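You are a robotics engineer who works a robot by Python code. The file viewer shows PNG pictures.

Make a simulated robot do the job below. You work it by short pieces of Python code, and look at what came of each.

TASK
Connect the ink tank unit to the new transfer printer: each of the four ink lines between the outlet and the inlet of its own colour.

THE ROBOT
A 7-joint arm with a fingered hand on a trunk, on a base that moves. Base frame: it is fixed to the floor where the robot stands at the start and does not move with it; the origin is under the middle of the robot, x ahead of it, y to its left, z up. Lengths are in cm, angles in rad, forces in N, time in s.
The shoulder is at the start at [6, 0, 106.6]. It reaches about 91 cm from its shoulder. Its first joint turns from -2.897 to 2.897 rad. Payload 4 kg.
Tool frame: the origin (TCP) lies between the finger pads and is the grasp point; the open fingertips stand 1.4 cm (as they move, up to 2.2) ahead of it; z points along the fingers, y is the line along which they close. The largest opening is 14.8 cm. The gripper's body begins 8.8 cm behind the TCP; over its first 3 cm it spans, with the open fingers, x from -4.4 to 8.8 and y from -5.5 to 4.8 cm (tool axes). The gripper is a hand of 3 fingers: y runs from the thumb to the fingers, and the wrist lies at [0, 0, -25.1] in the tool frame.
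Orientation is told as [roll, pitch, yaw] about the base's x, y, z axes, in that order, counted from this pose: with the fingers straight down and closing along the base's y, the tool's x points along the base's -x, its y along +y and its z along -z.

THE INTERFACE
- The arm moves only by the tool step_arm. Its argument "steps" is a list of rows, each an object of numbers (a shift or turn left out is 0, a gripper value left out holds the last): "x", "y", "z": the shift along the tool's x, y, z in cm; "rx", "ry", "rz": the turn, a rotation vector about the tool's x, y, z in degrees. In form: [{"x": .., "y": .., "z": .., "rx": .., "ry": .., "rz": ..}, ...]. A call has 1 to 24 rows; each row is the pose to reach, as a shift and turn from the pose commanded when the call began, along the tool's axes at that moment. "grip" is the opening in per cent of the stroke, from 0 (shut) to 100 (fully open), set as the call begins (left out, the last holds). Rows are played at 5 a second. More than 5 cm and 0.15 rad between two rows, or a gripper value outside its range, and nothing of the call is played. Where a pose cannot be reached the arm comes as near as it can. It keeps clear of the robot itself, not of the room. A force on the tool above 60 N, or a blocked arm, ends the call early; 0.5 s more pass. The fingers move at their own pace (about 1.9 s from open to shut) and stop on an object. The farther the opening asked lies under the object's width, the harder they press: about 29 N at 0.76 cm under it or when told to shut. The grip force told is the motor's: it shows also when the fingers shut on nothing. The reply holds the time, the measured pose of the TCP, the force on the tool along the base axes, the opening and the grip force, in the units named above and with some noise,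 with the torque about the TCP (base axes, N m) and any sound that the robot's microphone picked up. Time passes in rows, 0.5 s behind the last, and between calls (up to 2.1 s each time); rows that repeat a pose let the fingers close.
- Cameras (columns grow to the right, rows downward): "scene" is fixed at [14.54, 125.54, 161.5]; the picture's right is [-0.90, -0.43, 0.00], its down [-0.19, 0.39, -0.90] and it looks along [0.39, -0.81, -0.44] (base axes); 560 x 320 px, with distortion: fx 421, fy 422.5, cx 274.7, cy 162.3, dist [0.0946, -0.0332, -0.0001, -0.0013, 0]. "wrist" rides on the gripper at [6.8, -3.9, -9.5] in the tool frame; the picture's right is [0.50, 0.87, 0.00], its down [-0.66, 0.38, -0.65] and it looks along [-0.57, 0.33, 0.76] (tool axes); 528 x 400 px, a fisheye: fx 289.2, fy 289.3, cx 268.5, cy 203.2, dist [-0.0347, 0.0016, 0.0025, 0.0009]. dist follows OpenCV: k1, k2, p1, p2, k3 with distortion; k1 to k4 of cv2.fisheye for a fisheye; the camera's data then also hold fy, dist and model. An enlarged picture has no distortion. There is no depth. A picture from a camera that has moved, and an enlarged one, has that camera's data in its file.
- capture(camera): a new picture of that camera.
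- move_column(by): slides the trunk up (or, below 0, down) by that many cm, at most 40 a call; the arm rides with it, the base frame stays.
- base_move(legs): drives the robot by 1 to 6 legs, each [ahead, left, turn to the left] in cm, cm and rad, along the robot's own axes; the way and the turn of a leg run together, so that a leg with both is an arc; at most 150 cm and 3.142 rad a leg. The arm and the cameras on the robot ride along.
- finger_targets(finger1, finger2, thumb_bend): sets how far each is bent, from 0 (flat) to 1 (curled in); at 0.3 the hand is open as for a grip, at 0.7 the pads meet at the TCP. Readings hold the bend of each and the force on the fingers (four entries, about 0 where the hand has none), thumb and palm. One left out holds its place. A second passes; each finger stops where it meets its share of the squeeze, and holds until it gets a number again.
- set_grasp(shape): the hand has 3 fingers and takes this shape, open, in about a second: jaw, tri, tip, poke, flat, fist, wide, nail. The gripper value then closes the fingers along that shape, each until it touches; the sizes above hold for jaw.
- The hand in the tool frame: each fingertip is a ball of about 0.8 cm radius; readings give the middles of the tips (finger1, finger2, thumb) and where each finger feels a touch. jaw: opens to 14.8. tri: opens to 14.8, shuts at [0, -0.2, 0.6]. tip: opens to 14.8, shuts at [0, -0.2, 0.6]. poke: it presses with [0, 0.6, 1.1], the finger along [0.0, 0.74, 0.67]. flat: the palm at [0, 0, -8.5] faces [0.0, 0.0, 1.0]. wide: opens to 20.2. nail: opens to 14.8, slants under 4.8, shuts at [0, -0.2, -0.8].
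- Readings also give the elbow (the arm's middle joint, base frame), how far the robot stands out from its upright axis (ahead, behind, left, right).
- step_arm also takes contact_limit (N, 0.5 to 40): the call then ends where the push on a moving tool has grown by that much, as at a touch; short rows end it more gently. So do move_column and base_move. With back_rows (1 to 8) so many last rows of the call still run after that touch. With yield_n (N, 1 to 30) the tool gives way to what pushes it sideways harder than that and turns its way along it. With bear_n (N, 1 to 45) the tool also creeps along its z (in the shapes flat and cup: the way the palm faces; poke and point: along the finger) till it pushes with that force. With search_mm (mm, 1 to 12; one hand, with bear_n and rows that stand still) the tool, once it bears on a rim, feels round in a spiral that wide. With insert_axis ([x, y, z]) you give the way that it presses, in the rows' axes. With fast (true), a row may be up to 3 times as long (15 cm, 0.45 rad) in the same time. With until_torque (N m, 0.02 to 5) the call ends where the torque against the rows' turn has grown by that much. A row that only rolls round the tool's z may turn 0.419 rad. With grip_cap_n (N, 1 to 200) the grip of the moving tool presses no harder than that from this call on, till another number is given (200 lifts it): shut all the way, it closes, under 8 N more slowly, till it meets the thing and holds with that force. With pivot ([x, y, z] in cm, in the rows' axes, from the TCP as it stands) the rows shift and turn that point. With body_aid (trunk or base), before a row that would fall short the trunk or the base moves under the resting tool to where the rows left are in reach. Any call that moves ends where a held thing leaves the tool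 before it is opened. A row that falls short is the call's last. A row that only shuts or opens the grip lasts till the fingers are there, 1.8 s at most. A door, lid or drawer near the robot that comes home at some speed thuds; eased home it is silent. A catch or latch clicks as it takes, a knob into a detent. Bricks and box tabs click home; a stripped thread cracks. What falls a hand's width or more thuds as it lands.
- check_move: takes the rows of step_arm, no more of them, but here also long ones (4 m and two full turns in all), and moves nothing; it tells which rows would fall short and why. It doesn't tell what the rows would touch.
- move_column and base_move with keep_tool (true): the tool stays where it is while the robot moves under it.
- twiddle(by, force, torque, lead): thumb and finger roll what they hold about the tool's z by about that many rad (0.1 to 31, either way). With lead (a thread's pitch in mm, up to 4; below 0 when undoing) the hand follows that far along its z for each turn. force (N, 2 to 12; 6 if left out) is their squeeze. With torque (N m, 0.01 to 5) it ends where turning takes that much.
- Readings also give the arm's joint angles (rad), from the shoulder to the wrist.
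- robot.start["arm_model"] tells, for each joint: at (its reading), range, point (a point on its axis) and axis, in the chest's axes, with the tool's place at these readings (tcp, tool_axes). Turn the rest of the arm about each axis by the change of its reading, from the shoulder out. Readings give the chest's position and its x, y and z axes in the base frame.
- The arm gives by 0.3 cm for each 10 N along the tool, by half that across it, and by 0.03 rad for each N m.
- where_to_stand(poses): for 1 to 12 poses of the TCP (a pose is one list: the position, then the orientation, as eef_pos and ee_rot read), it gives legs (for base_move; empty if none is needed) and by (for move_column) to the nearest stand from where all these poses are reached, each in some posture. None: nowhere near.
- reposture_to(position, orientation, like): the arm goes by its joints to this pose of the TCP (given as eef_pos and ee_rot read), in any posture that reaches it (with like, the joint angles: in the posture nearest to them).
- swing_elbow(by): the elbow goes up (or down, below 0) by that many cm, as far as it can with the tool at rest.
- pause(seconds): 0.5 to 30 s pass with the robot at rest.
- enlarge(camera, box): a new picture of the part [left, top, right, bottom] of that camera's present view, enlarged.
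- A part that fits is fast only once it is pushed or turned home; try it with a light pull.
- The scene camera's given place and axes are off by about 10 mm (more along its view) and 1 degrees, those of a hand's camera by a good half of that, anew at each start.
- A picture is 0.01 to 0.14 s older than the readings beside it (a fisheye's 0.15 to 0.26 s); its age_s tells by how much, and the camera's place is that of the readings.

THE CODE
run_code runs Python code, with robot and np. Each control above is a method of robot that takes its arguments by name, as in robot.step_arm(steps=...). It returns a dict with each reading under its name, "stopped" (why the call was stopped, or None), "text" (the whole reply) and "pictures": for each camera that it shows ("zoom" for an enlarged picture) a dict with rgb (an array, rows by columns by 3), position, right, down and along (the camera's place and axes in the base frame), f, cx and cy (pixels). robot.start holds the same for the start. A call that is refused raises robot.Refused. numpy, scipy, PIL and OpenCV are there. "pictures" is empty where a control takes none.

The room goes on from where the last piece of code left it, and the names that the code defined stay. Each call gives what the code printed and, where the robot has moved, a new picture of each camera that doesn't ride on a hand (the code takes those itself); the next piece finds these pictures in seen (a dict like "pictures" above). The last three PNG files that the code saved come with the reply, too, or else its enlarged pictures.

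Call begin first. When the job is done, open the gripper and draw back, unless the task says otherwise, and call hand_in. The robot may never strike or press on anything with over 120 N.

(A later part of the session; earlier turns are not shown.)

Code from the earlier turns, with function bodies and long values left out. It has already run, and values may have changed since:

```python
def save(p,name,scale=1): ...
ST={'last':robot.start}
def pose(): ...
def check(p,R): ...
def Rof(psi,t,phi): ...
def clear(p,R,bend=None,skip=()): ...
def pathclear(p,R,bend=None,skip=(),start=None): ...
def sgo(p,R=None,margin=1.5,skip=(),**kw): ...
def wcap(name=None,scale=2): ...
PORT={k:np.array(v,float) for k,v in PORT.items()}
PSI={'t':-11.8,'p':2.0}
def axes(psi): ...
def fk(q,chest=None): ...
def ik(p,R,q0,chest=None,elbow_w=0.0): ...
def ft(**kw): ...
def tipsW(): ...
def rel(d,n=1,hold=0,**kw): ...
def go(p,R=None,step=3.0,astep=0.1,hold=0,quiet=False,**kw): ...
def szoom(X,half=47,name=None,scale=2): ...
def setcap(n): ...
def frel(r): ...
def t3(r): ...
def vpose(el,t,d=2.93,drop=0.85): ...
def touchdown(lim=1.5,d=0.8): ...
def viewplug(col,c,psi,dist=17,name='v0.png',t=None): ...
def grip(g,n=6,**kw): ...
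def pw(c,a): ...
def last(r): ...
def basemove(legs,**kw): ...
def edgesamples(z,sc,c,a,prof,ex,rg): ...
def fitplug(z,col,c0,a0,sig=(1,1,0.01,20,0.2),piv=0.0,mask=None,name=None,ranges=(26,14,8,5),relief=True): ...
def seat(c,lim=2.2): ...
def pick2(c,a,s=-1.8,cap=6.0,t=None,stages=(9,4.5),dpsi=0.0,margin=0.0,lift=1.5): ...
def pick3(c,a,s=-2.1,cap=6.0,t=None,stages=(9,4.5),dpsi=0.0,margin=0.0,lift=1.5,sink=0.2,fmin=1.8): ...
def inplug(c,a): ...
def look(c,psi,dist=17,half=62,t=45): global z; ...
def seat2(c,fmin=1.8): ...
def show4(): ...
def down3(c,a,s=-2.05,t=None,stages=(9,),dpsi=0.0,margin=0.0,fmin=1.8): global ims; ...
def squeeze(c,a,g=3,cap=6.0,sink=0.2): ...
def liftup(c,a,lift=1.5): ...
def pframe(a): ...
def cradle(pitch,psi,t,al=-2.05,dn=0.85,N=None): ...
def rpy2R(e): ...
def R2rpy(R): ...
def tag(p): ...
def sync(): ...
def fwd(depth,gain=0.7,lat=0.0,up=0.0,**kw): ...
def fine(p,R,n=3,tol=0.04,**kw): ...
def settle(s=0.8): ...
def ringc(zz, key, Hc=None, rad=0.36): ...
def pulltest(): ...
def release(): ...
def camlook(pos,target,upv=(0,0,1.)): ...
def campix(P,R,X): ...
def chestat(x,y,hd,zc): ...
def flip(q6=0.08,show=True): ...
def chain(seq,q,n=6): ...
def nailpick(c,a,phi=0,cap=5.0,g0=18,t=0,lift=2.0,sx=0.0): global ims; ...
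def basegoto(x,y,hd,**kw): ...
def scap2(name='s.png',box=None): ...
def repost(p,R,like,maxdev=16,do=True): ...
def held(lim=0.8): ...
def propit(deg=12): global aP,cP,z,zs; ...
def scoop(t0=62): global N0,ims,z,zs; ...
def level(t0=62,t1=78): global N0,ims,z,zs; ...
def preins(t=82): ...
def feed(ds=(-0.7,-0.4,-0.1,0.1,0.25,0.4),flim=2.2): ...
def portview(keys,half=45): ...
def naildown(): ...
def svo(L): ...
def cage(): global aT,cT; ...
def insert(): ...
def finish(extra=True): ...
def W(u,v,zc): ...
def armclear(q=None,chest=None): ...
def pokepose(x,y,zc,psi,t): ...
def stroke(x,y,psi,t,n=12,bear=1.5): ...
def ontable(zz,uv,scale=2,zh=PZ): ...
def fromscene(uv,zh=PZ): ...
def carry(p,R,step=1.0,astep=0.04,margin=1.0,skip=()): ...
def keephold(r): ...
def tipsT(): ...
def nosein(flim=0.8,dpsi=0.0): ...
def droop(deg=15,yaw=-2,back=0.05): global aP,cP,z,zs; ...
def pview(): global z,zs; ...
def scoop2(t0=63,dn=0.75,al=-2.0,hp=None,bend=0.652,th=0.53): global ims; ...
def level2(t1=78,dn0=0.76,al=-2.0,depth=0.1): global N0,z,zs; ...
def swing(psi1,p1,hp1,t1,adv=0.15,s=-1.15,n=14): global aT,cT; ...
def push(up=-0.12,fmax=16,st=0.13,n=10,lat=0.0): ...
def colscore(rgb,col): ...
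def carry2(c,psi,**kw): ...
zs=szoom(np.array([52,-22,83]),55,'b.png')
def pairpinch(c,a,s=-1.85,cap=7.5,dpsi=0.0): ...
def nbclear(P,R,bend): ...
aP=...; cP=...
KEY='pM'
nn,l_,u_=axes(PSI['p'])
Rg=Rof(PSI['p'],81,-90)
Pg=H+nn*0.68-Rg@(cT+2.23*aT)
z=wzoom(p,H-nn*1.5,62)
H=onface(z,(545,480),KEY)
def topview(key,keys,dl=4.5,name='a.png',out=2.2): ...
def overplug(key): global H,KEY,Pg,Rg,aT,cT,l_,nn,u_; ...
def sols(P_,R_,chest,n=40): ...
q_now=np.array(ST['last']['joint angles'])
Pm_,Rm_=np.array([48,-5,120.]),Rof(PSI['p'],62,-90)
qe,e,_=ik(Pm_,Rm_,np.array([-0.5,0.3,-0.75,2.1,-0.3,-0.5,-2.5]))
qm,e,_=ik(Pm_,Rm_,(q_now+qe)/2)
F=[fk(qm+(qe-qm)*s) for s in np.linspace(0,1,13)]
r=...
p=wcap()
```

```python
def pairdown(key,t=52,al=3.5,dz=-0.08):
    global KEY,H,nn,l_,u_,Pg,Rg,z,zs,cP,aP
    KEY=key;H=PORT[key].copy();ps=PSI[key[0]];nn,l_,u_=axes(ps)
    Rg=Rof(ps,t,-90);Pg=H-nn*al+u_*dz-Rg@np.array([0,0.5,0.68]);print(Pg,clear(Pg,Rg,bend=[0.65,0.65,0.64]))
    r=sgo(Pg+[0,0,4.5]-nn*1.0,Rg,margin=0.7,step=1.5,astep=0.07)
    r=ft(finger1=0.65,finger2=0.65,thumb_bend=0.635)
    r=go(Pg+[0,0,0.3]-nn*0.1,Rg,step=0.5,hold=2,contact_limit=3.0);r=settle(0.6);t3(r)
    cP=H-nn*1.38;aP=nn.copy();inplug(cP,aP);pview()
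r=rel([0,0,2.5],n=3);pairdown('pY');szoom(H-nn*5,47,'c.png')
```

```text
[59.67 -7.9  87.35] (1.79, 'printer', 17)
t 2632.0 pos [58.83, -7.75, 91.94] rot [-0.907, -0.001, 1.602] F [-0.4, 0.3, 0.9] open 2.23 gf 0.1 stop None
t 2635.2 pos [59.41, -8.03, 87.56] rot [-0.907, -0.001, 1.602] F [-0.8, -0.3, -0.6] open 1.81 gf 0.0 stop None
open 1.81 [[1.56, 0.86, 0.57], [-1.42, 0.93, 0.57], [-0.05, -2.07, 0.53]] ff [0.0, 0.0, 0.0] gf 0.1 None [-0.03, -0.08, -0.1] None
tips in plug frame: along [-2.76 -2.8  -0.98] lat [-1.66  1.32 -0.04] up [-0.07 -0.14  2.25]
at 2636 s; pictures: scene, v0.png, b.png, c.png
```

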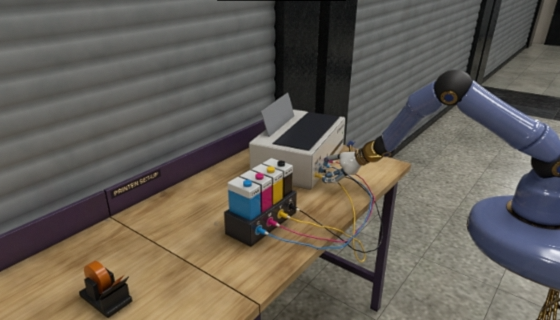

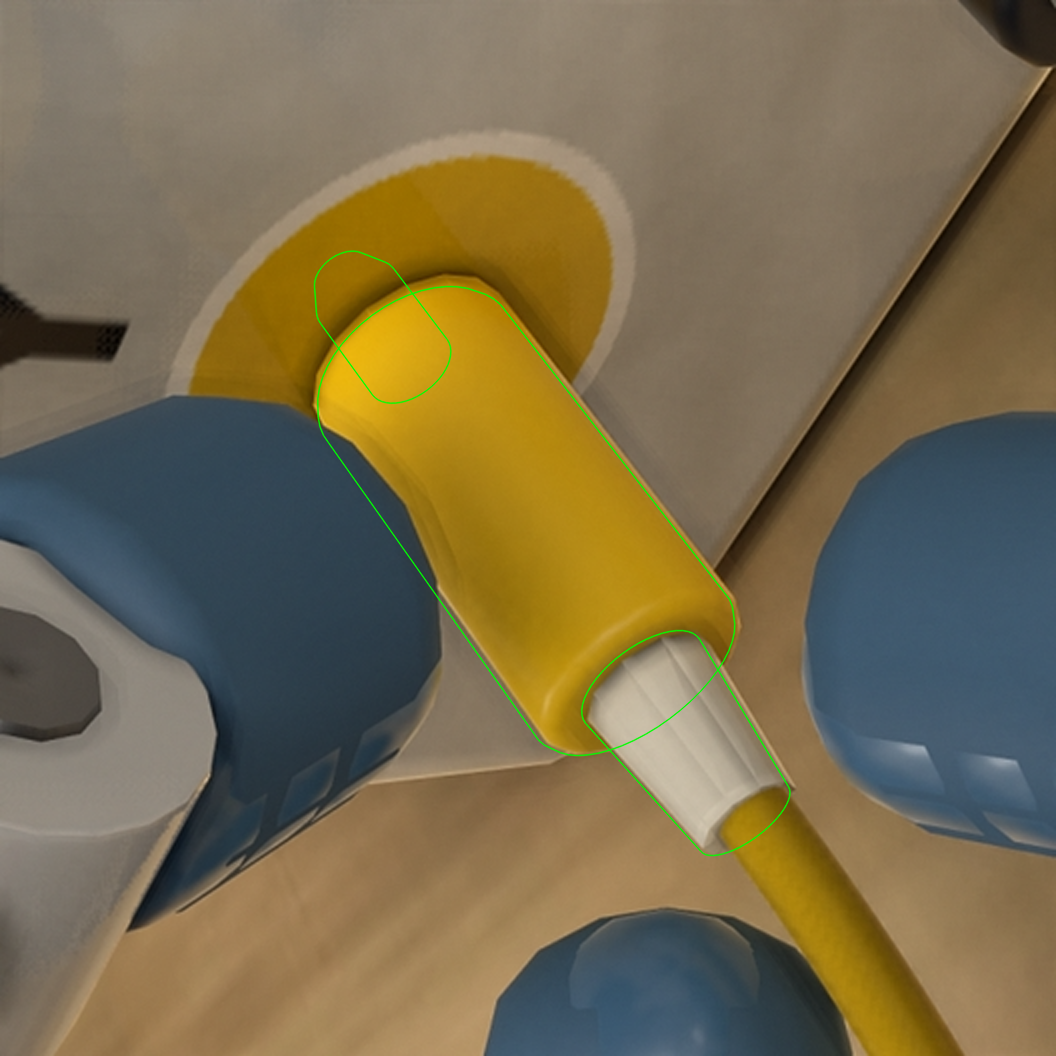

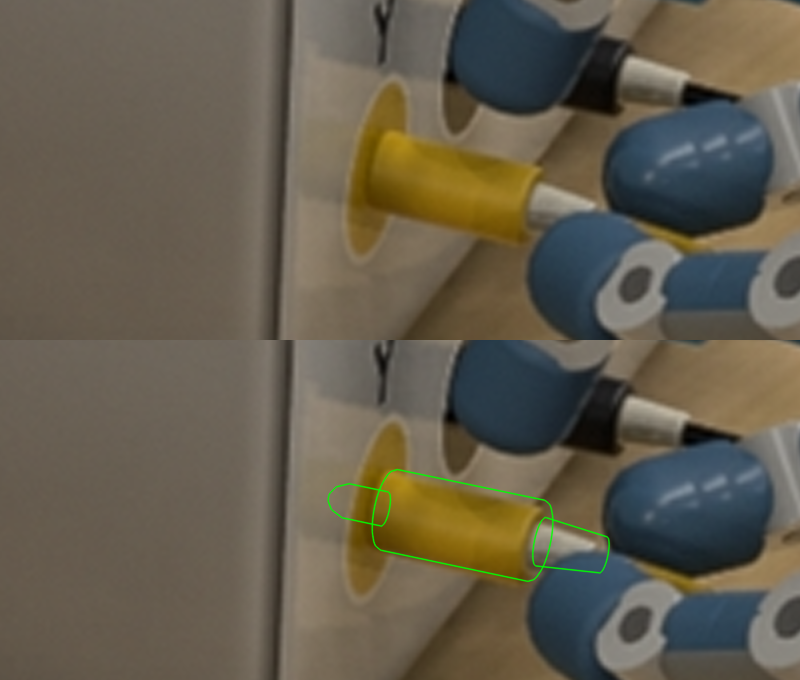

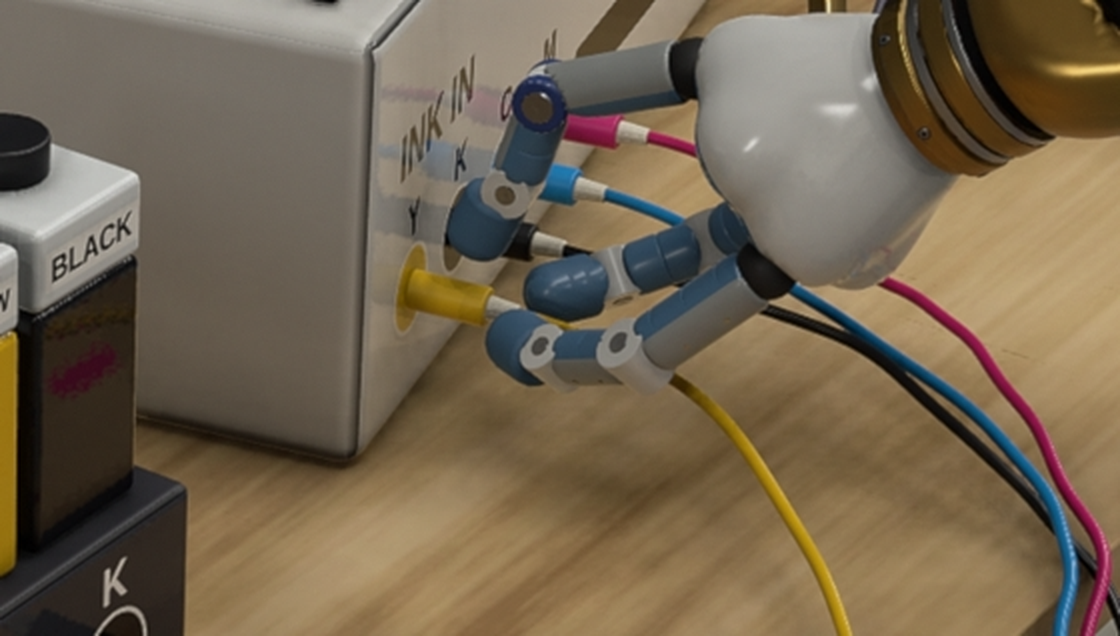

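```python
def pairpush(fmax=12.5):
    setcap(14);r=ft(finger1=0.71,finger2=0.71,thumb_bend=0.635);r=settle(0.5);t3(r);inplug(cP,aP);print(frel(r))
    for i in range(14):
        f=frel(r)
        r=rel(nn*0.11+u_*np.clip(f[2]*0.02,-0.03,0.03)+l_*np.clip(f[1]*0.02,-0.03,0.03),n=2,hold=3);sync()
        T=tipsW()-cP;print('  along',T[:2]@aP,'up',T[:2]@u_,'lat',T[:2]@l_,'F',frel(r),[r['finger forces'][i] for i in (0,1,4)],[s for s in r['text'].split('\n') if 'heard' in s])
        if frel(r)[0]<-fmax or (T[:2]@aP).mean()>-1.35 or abs(frel(r)[2])>4:break
    settle(0.5);pview()
r=rel(nn*0.35+l_*0.15-u_*0.3,n=3,hold=2);sync();inplug(cP,aP)
pairpush()
```

```text
tips in plug frame: along [-2.22 -2.26 -0.45] lat [-1.58  1.4   0.03] up [-0.27 -0.34  2.05]
open 1.05 [[0.83, 0.5, 0.64], [-0.86, 0.43, 0.74], [-0.05, -2.07, 0.53]] ff [4.8, 5.4, 0.0] gf 5.2 [[0.2, 0.35, 0.73], [-0.43, 0.37, 0.71], None] [-3.23, 0.05, -0.03] None
tips in plug frame: along [-2.11 -1.98 -0.61] lat [-0.77  0.92  0.12] up [-0.07 -0.08  2.02]
[-3.23  0.15 -0.03]
  along [-2.06 -1.94] up [-0.08 -0.1 ] lat [-0.78  0.91] F [-4.67  0.28 -0.12] [5.5, 6.1, 0.0] []
  along [-2.14 -2.05] up [-0.13 -0.15] lat [-0.95  0.81] F [-6.76 -0.15  0.24] [6.2, 6.6, 0.1] []
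  along [-2.1  -2.02] up [-0.12 -0.14] lat [-0.94  0.82] F [-7.78  0.17  0.37] [6.4, 6.8, 0.1] []
  along [-1.94 -1.96] up [-0.14 -0.26] lat [-0.77  0.88] F [-9.55 -0.26  0.32] [7.0, 7.5, 0.0] []
  along [-1.95 -2.07] up [-0.04 -0.2 ] lat [-0.88  0.96] F [-9.8  -0.45  0.27] [7.2, 7.3, 0.1] []
  along [-1.75 -1.72] up [ 0.16 -0.02] lat [-0.99  0.77] F [-10.09  -0.1    0.58] [7.9, 7.7, 0.0] []
  along [-1.71 -1.68] up [ 0.17 -0.01] lat [-0.99  0.76] F [-10.31  -0.15   0.79] [7.9, 8.0, 0.1] []
  along [-1.71 -1.68] up [ 0.11 -0.07] lat [-0.87  0.89] F [-10.67   0.06   0.51] [8.2, 8.2, 0.0] []
  along [-1.66 -1.63] up [ 0.13 -0.05] lat [-0.88  0.88] F [-12.04  -0.43   0.47] [9.6, 8.6, 0.1] []
  along [-1.58 -1.56] up [0.22 0.04] lat [-0.76  0.89] F [-13.79  -0.29   1.41] [9.8, 7.9, 0.0] []
at 2651 s; pictures: scene, v0.png, b.png
```

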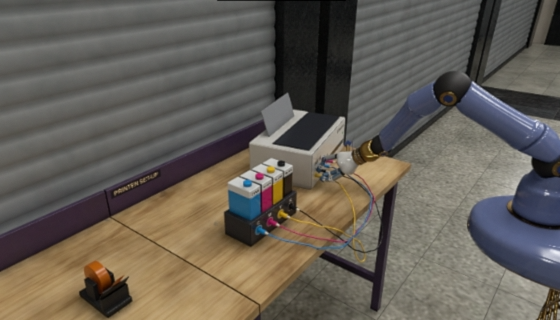

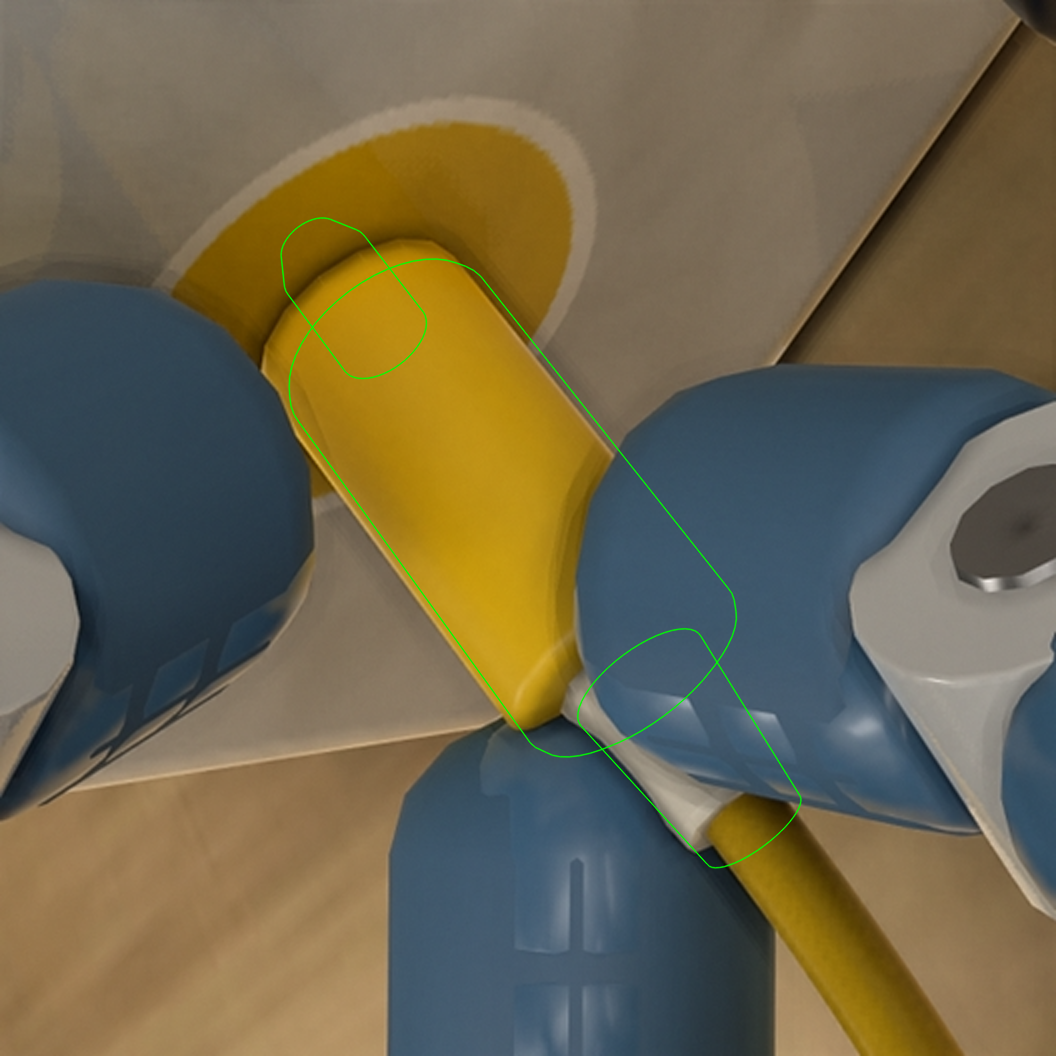

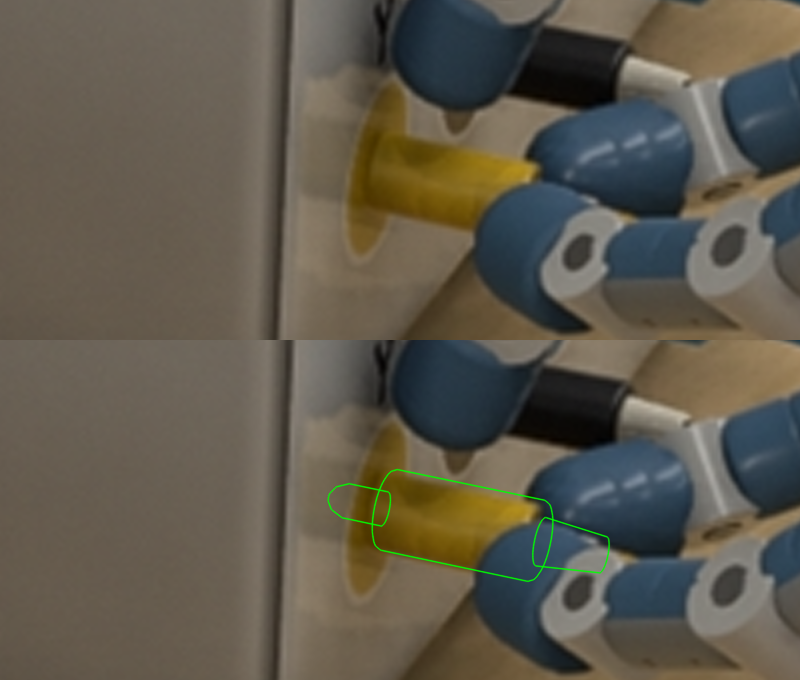

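```python
def pairrelease():
    r=ST['last']
    for i in range(5):
        if frel(r)[0]>-4.5:break
        r=rel(-nn*0.2,n=2,hold=3);sync();print(frel(r))
    r=ft(finger1=0.645,finger2=0.645,thumb_bend=0.635);t3(r)
    r=rel(-nn*1.0+[0,0,3.0],n=6,hold=1,contact_limit=3.0);print(r['stopped'],frel(r))
    if not r['stopped']: r=rel(-nn*3+[0,0,5.0],n=5,hold=1,contact_limit=3.0);print(r['stopped'],frel(r))
pairrelease();szoom(H-nn*5,47,'c.png');print(ST['last']['joint angles'])
```

```text
[-9.97  0.28  1.77]
[-6.38 -0.69  0.44]
[-3.99 -0.05 -0.03]
open 1.92 [[1.67, 0.92, 0.64], [-1.54, 0.93, 0.66], [-0.05, -2.07, 0.53]] ff [0.1, 0.0, 0.0] gf 0.1 None [-1.06, 0.09, 0.03] None
None [-1.    0.13 -0.2 ]
None [-0.4   0.11 -0.7 ]
[-0.258, 0.66, -0.466, 1.937, -0.717, -0.45, -2.346]
at 2660 s; pictures: scene, c.png
```

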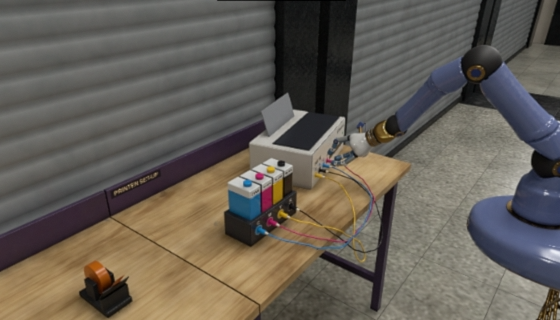

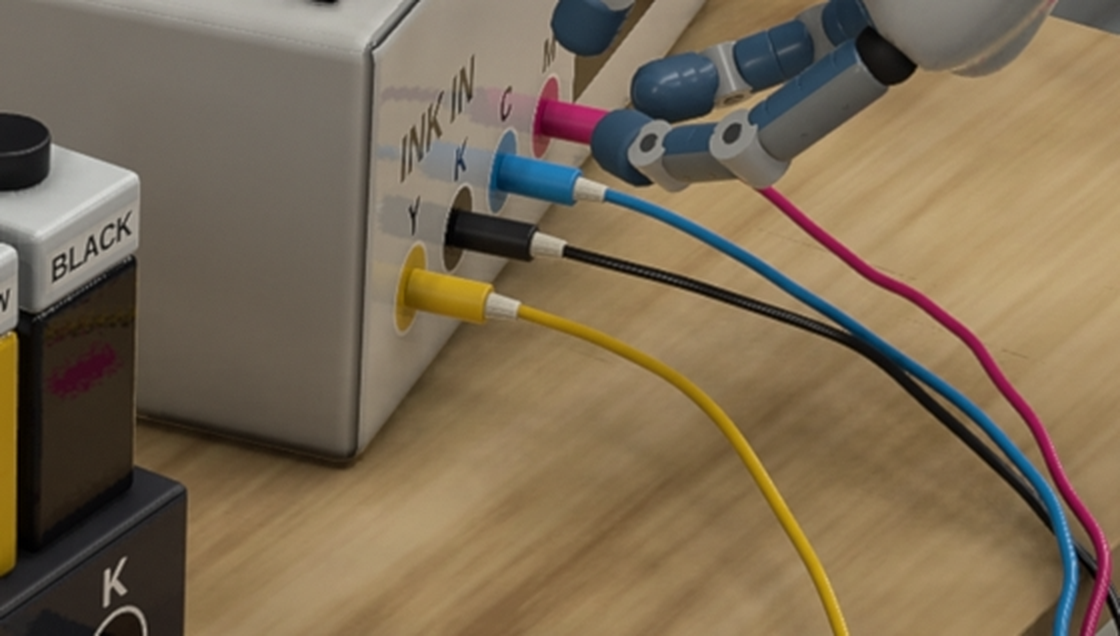

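```python
r=sgo([55,-9,103],Rof(PSI['p'],45,-90));print(r['joint angles'])
topview('p',['pY','pK','pC','pM'],dl=2.5);print(ST['last']['joint angles'])
```

```text
t 2660.9 pos [54.89, -9.34, 103.02] rot [-0.785, 0.004, 1.597] F [-0.1, 0.5, 0.1] open 1.93 gf 0.1 stop None
[-0.052, 0.435, -0.236, 1.854, -1.923, -0.215, -1.279]
t 2662.4 pos [61.32, -10.05, 103.46] rot [-0.376, -0.003, 1.599] F [-0.2, 0.2, -0.2] open 1.93 gf 0.1 stop None
[-0.201, 0.881, -0.684, 1.012, -2.45, -1.054, -0.464]
at 2663 s; pictures: scene, a.png
```

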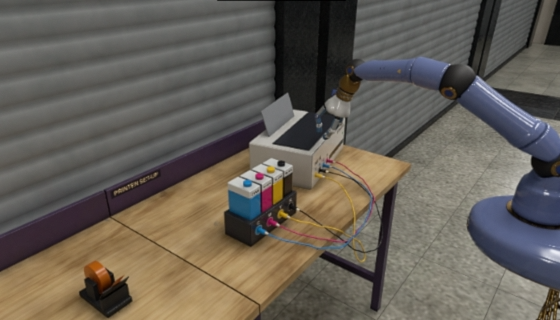

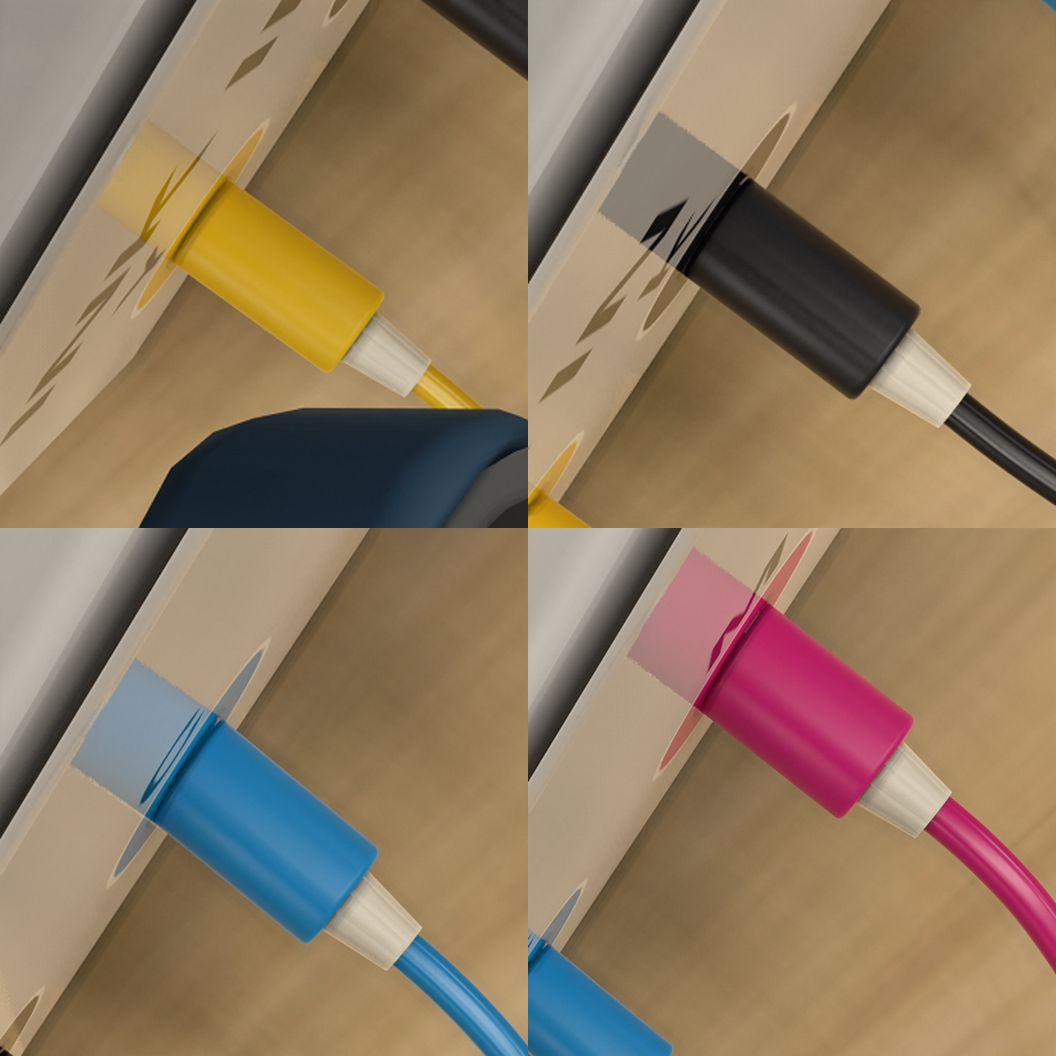

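```python
r=sgo([47,-8,113],Rof(0,35,-90));print(r['joint angles'])
r=basegoto(-8,36,-0.2);sync();print(pose()[0],armclear())
nt,lt,ut=axes(PSI['t']);m=np.mean([PORT[k] for k in ('tK','tY','tM','tC')],axis=0)
Rt=Rof(PSI['t'],22,-90);cam=m-nt*2.6-lt*4.0;Pt=cam-Rt@np.array([6.8,-3.9,-9.5]);Pt[2]=107;print(Pt,clear(Pt,Rt),pathclear(Pt,Rt));print(check(Pt,Rt))
```

```text
t 2664.6 pos [46.98, -8.05, 112.88] rot [-0.614, 0.0, 1.569] F [-0.7, 0.0, 0.2] open 1.93 gf 0.0 stop None
[-0.675, 0.201, -0.894, 1.843, -2.691, -0.599, -0.459]
base [-8.22, 36.07, -0.211] [-8.28, 36.11, 109.94] None [49.05, 19.66, 112.92]
[ 49.11  19.75 112.97] (38.0, 'bottles')
[ 62.31  27.72 107.  ] (4.39, 'bottles', 17) (4.39, 'bottles', 17)
every row is in reach
fingertips at the last pose, as now bent (base frame): [[61.4, 26.2, 106.1], [62.1, 29.4, 106.1], [64.5, 27.3, 107.2]]
at 2668 s; pictures: scene
```

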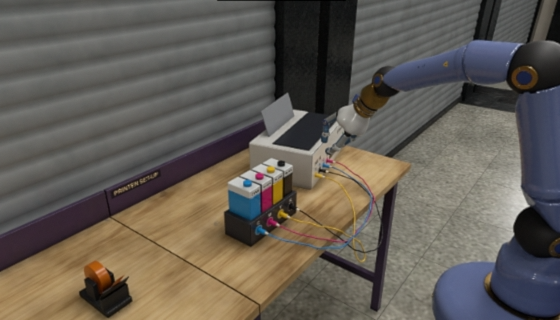

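```python
ZT=108
topview('t',['tC','tM','tY','tK'],dl=2.5,out=2.6);print(ST['last']['joint angles']);save(wcap(),'b.png',2)
```

```text
t 2670.6 pos [62.73, 29.04, 108.15] rot [-0.388, -0.007, 1.365] F [0.3, -0.7, 0.5] open 1.93 gf 0.1 stop None
[-0.548, 0.784, -0.82, 1.11, -2.517, -1.073, -0.192]
at 2671 s; pictures: scene, a.png, b.png
```

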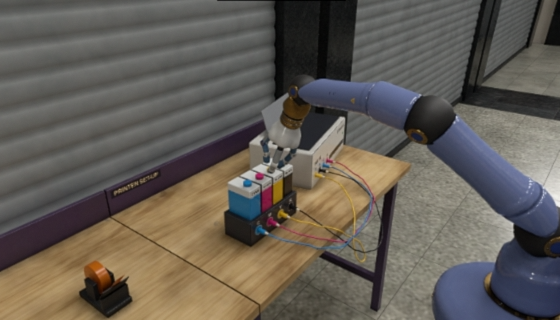

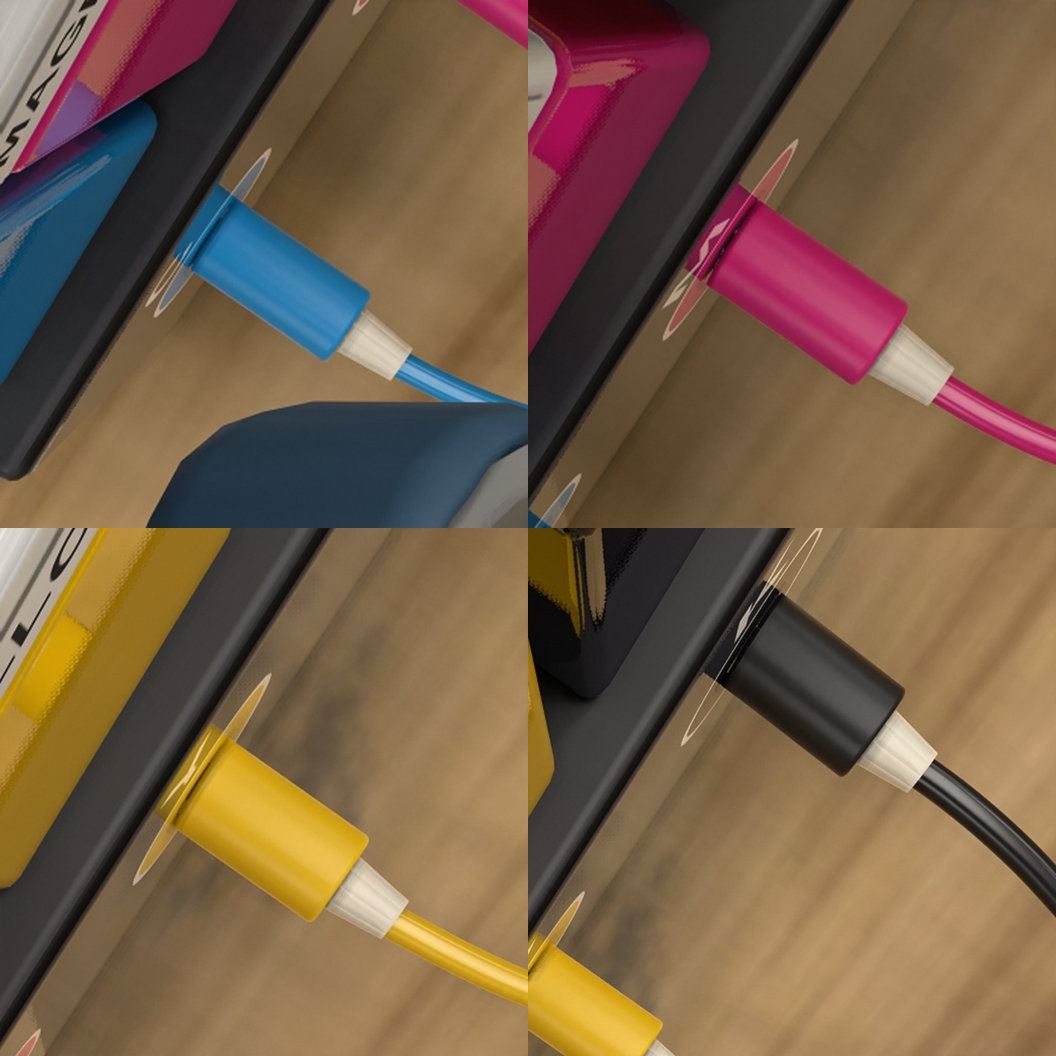

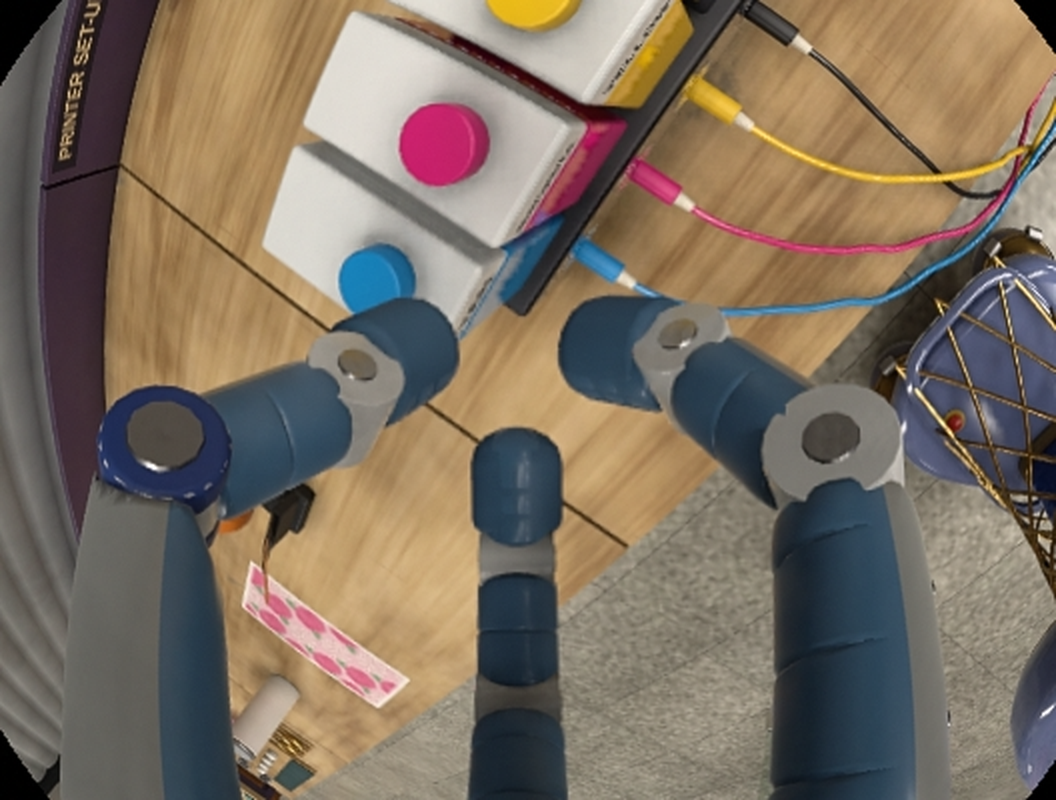

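```python
ps=PSI['t'];nt,lt,ut=axes(ps)
r=sgo(PORT['tM']-nt*11+[0,0,18],Rof(ps,42,-90));print(r['joint angles'])
r=sgo(PORT['tM']-nt*8+[0,0,10],Rof(ps,52,-90));print(r['joint angles'])
Rg=Rof(ps,54,-90);Pg=PORT['tM']-nt*3.0-Rg@np.array([0,0.5,0.68]);print(clear(Pg,Rg,bend=[0.7,0.7,0.635]),check(Pg,Rg))
```

```text
t 2672.4 pos [54.05, 29.28, 104.32] rot [-0.731, 0.0, 1.37] F [0.0, 0.1, 1.1] open 1.93 gf 0.2 stop None
[-0.754, 0.363, -0.721, 1.984, -2.382, -0.194, -0.545]
t 2673.4 pos [57.02, 28.81, 96.57] rot [-0.905, 0.004, 1.372] F [0.6, 0.1, 0.0] open 1.93 gf 0.0 stop None
[0.066, 0.532, 0.257, 2.058, -2.604, 0.401, -0.513]
(1.03, 'tank', 17) every row is in reach
fingertips at the last pose, as now bent (base frame): [[61.4, 26.2, 86.4], [62.1, 29.4, 86.4], [63.5, 27.5, 88.8]]
at 2673 s; pictures: scene
```

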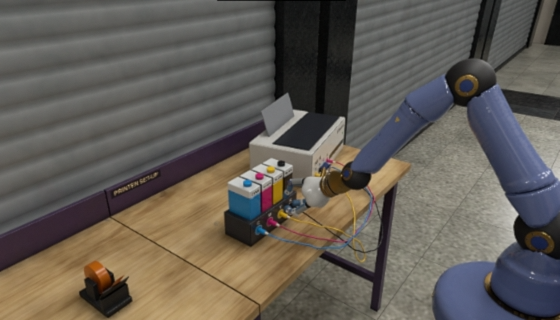

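```python
pairdown('tM',t=54);print(ST['last']['joint angles']);szoom(H-nn*5,47,'c.png')
```

```text
[61.23 27.91 87.31] (1.58, 'tank', 17)
t 2674.8 pos [60.24, 28.09, 91.93] rot [-0.943, -0.009, 1.368] F [-0.3, -1.0, -0.2] open 1.93 gf 0.0 stop None
t 2678.1 pos [61.06, 27.92, 87.51] rot [-0.945, -0.002, 1.368] F [0.3, 1.3, -0.1] open 1.76 gf 0.0 stop None
open 1.76 [[1.51, 0.84, 0.53], [-1.47, 0.92, 0.64], [-0.05, -2.07, 0.53]] ff [0.0, 0.0, 0.0] gf 0.1 None [-0.01, -0.13, -0.12] None
tips in plug frame: along [-2.44 -2.39 -0.73] lat [-1.49  1.49  0.07] up [ 0.04 -0.09  2.4 ]
[0.108, 0.852, 0.304, 1.895, -2.761, 0.586, -0.452]
at 2679 s; pictures: scene, v0.png, b.png, c.png
```

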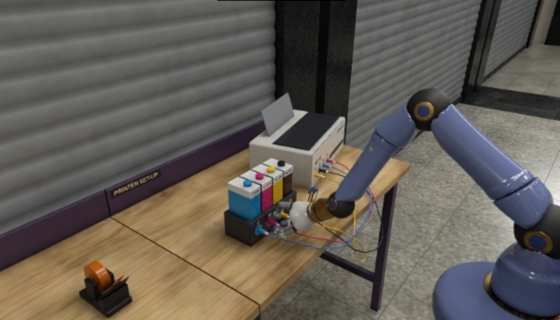

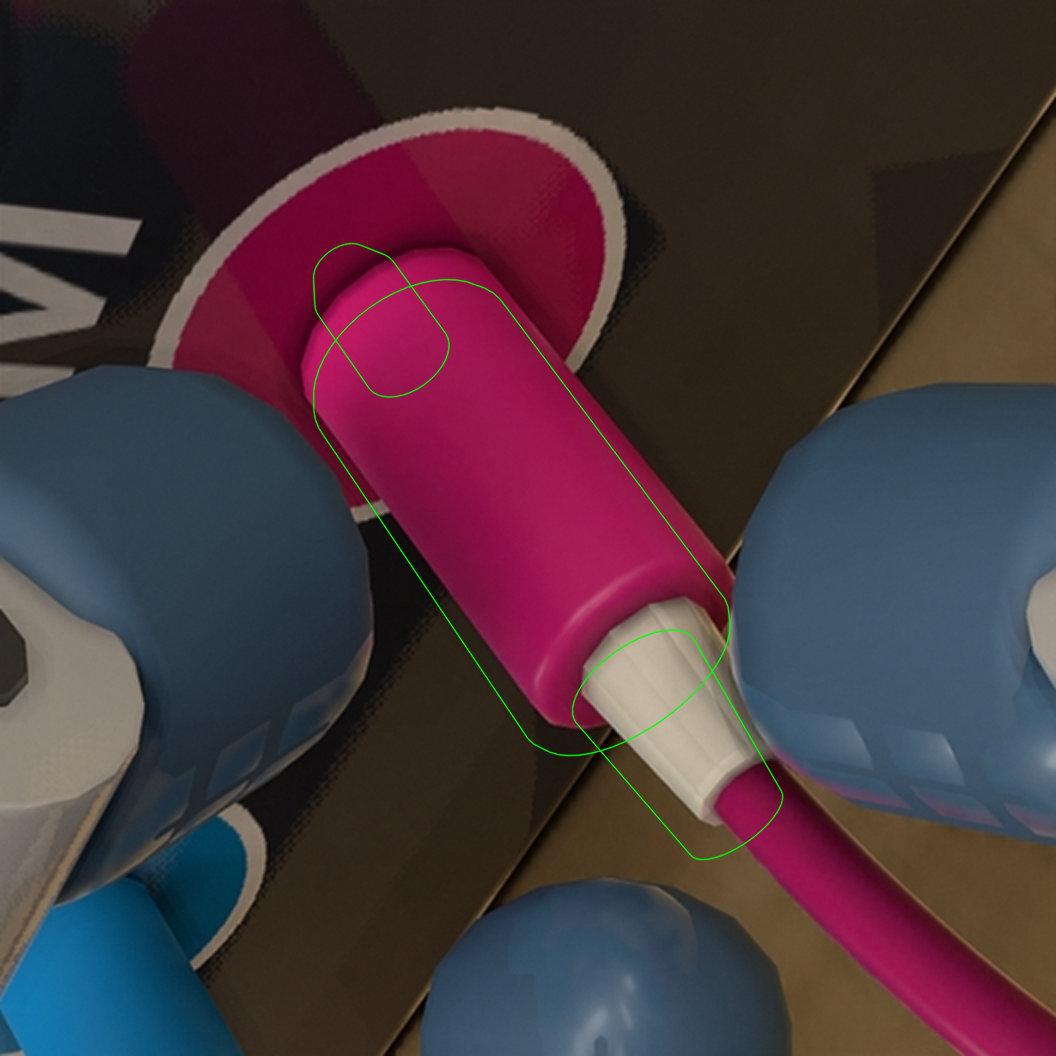

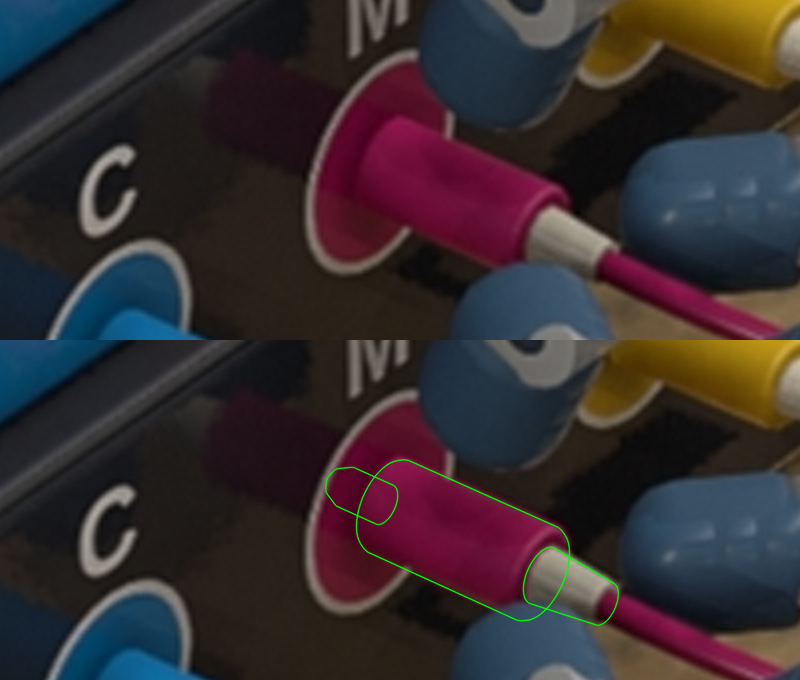

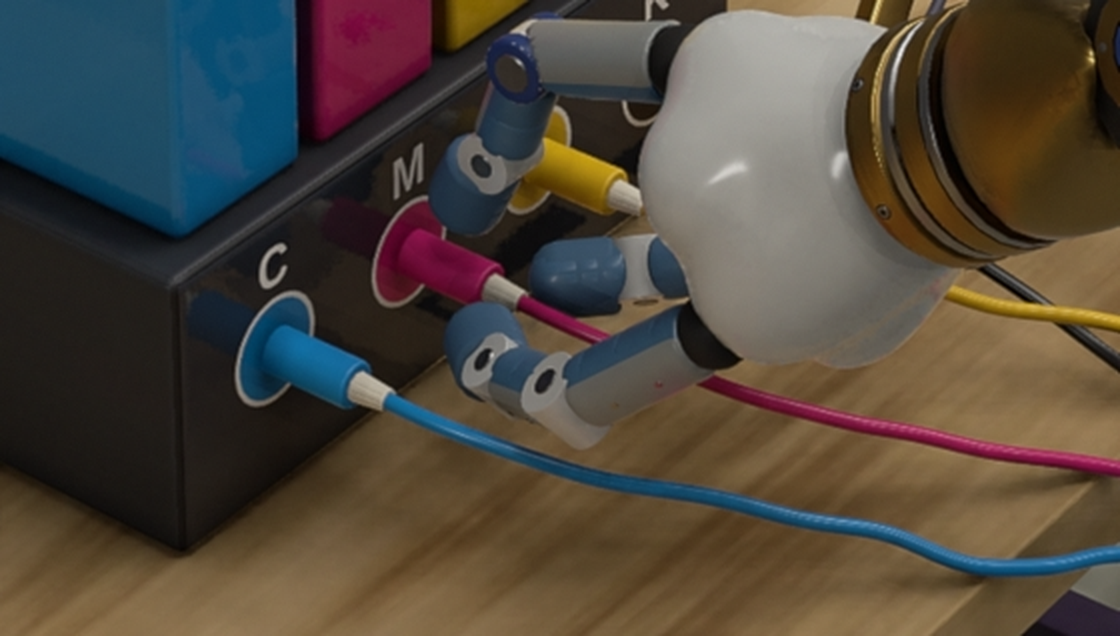

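```python
cP=cP-l_*0.13+nn*0.08
r=rel(nn*0.2-l_*0.13-u_*0.3,n=3,hold=2);sync();inplug(cP,aP)
pairpush(fmax=11.5);print(ST['last']['joint angles'])
```

```text
tips in plug frame: along [-2.42 -2.37 -0.72] lat [-1.59  1.39 -0.02] up [-0.39 -0.53  1.97]
open 1.13 [[0.88, 0.46, 0.73], [-0.96, 0.42, 0.69], [-0.05, -2.07, 0.53]] ff [6.1, 5.8, 0.1] gf 5.4 [[0.33, 0.38, 0.63], [-0.27, 0.39, 0.7], None] [-2.76, 0.71, 0.12] None
tips in plug frame: along [-2.04 -2.05 -0.72] lat [-0.84  1.    0.09] up [0.09 0.14 2.26]
[-2.85  0.14  0.12]
  along [-2.09 -2.1 ] up [0.03 0.02] lat [-0.93  0.88] F [-4.79 -0.31  0.05] [7.1, 6.4, 0.0] []
  along [-2.1  -2.07] up [-0.   -0.01] lat [-0.97  0.86] F [-6.05  0.04 -0.03] [7.3, 7.0, 0.0] []
  along [-2.   -1.97] up [-0.12 -0.12] lat [-0.92  0.91] F [-7.26 -0.13 -0.09] [7.4, 7.2, 0.0] []
  along [-1.99 -2.05] up [ 0.03 -0.09] lat [-0.91  0.89] F [-8.53 -0.07 -0.27] [7.6, 7.4, 0.1] []
  along [-1.99 -2.02] up [-0.03 -0.1 ] lat [-0.85  0.86] F [-9.62  0.69  0.66] [7.4, 7.9, 0.0] []
  along [-1.88 -1.87] up [-0.12 -0.14] lat [-0.85  0.83] F [-10.58   0.46   0.17] [7.8, 8.1, 0.1] []
  along [-1.83 -1.82] up [-0.13 -0.16] lat [-0.84  0.84] F [-10.5    0.45   0.3 ] [8.0, 8.4, 0.1] []
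  along [-1.71 -1.75] up [-0.01 -0.11] lat [-0.88  0.81] F [-11.52   0.38   0.17] [8.8, 9.2, 0.0] []
[0.099, 0.864, 0.291, 1.864, -2.749, 0.564, -0.466]
at 2691 s; pictures: scene, v0.png, b.png
```

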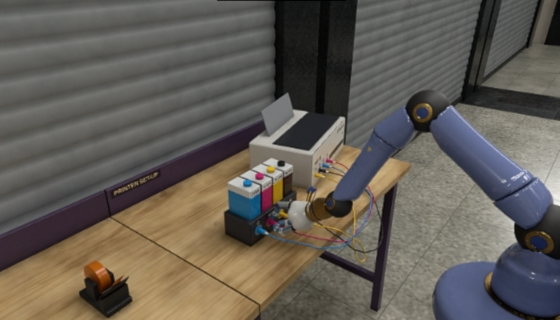

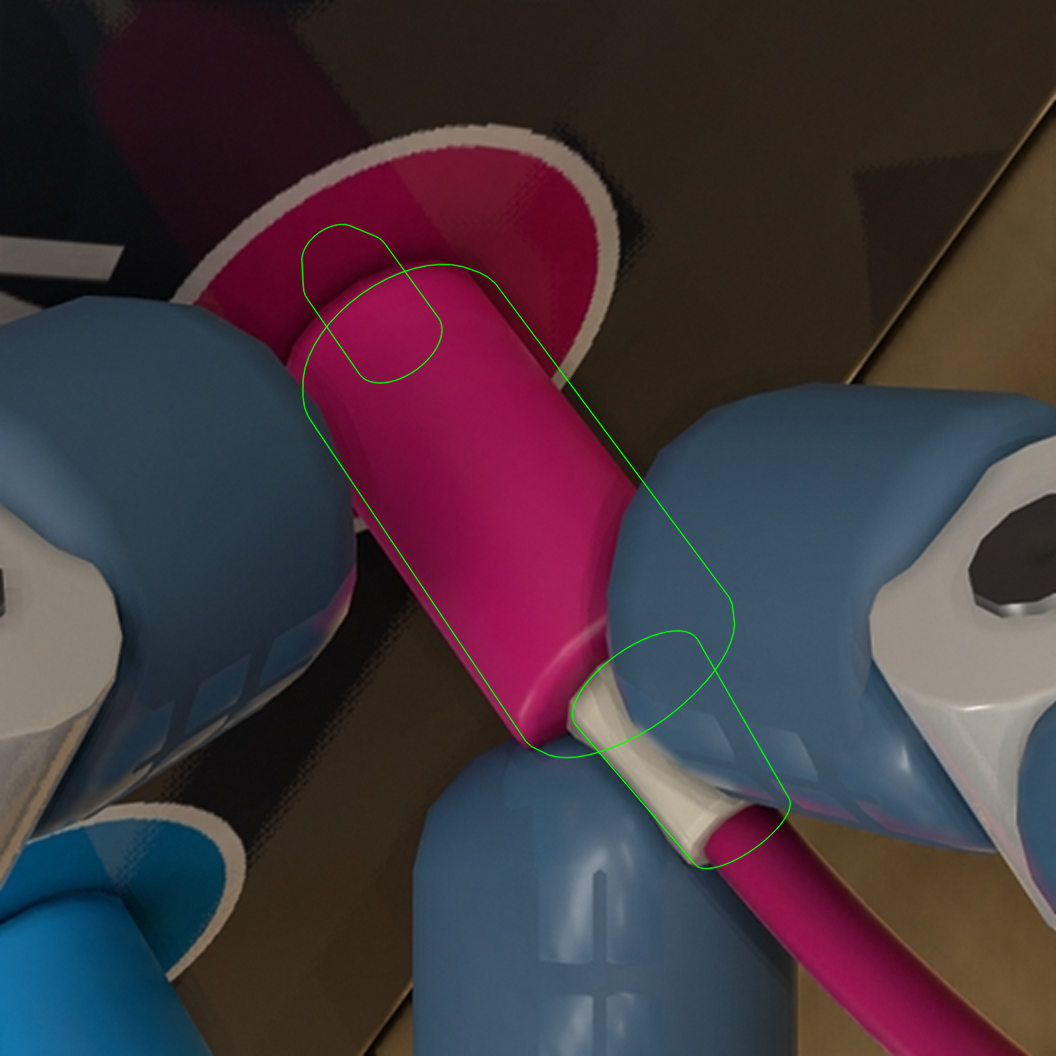

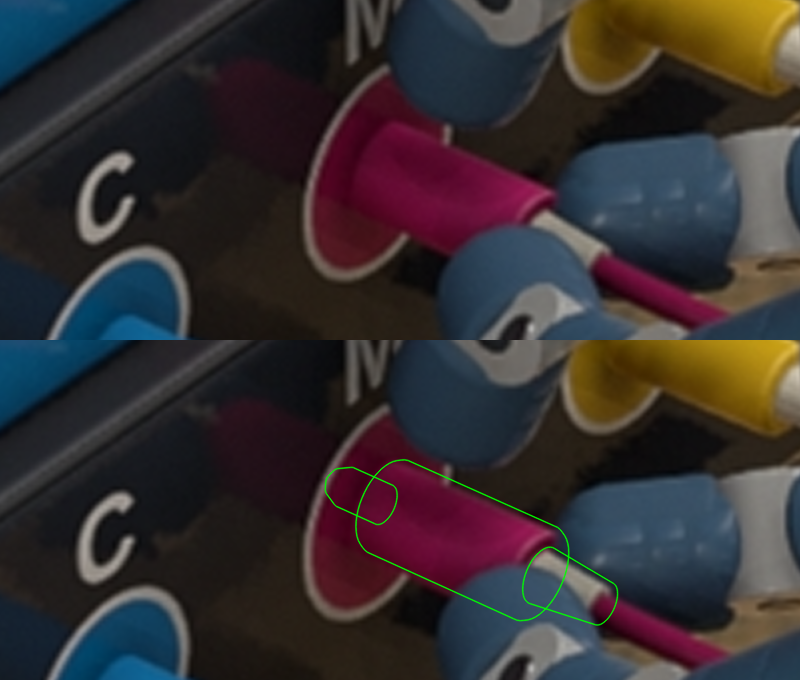

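```python
pairrelease();szoom(H-nn*5,47,'c.png')
Rg=Rof(ps,54,-90);Pg=PORT['tK']-nt*3.0-Rg@np.array([0,0.5,0.68]);print(clear(Pg,Rg,bend=[0.7,0.7,0.635]),check(Pg,Rg))
r=sgo(PORT['tK']-nt*8+[0,0,9.5],Rof(ps,54,-90));print(r['joint angles'],r['short']);print(check(Pg,Rg))
```

```text
[-7.71  1.12  0.31]
[-5.96  0.02  0.  ]
[-2.8  -0.13 -0.1 ]
open 1.93 [[1.64, 0.95, 0.58], [-1.62, 1.02, 0.6], [-0.05, -2.07, 0.53]] ff [0.1, 0.1, 0.0] gf 0.2 None [-0.65, 0.31, 0.1] None
None [-0.08 -0.63 -0.5 ]
None [-0.17 -0.65 -0.2 ]
(1.02, 'tank', 17) every row is in reach
fingertips at the last pose, as now bent (base frame): [[59.0, 15.3, 86.2], [59.6, 18.6, 86.1], [61.1, 16.6, 88.6]]
t 2701.9 pos [54.87, 17.79, 96.05] rot [-0.941, -0.001, 1.368] F [0.8, 0.3, 0.5] open 1.94 gf 0.0 stop None
[0.689, 0.644, 0.672, 2.084, -2.831, 0.433, -0.665] False
every row is in reach
fingertips at the last pose, as now bent (base frame): [[58.9, 15.5, 86.2], [59.6, 18.7, 86.2], [61.0, 16.7, 88.7]]
at 2702 s; pictures: scene, c.png
```

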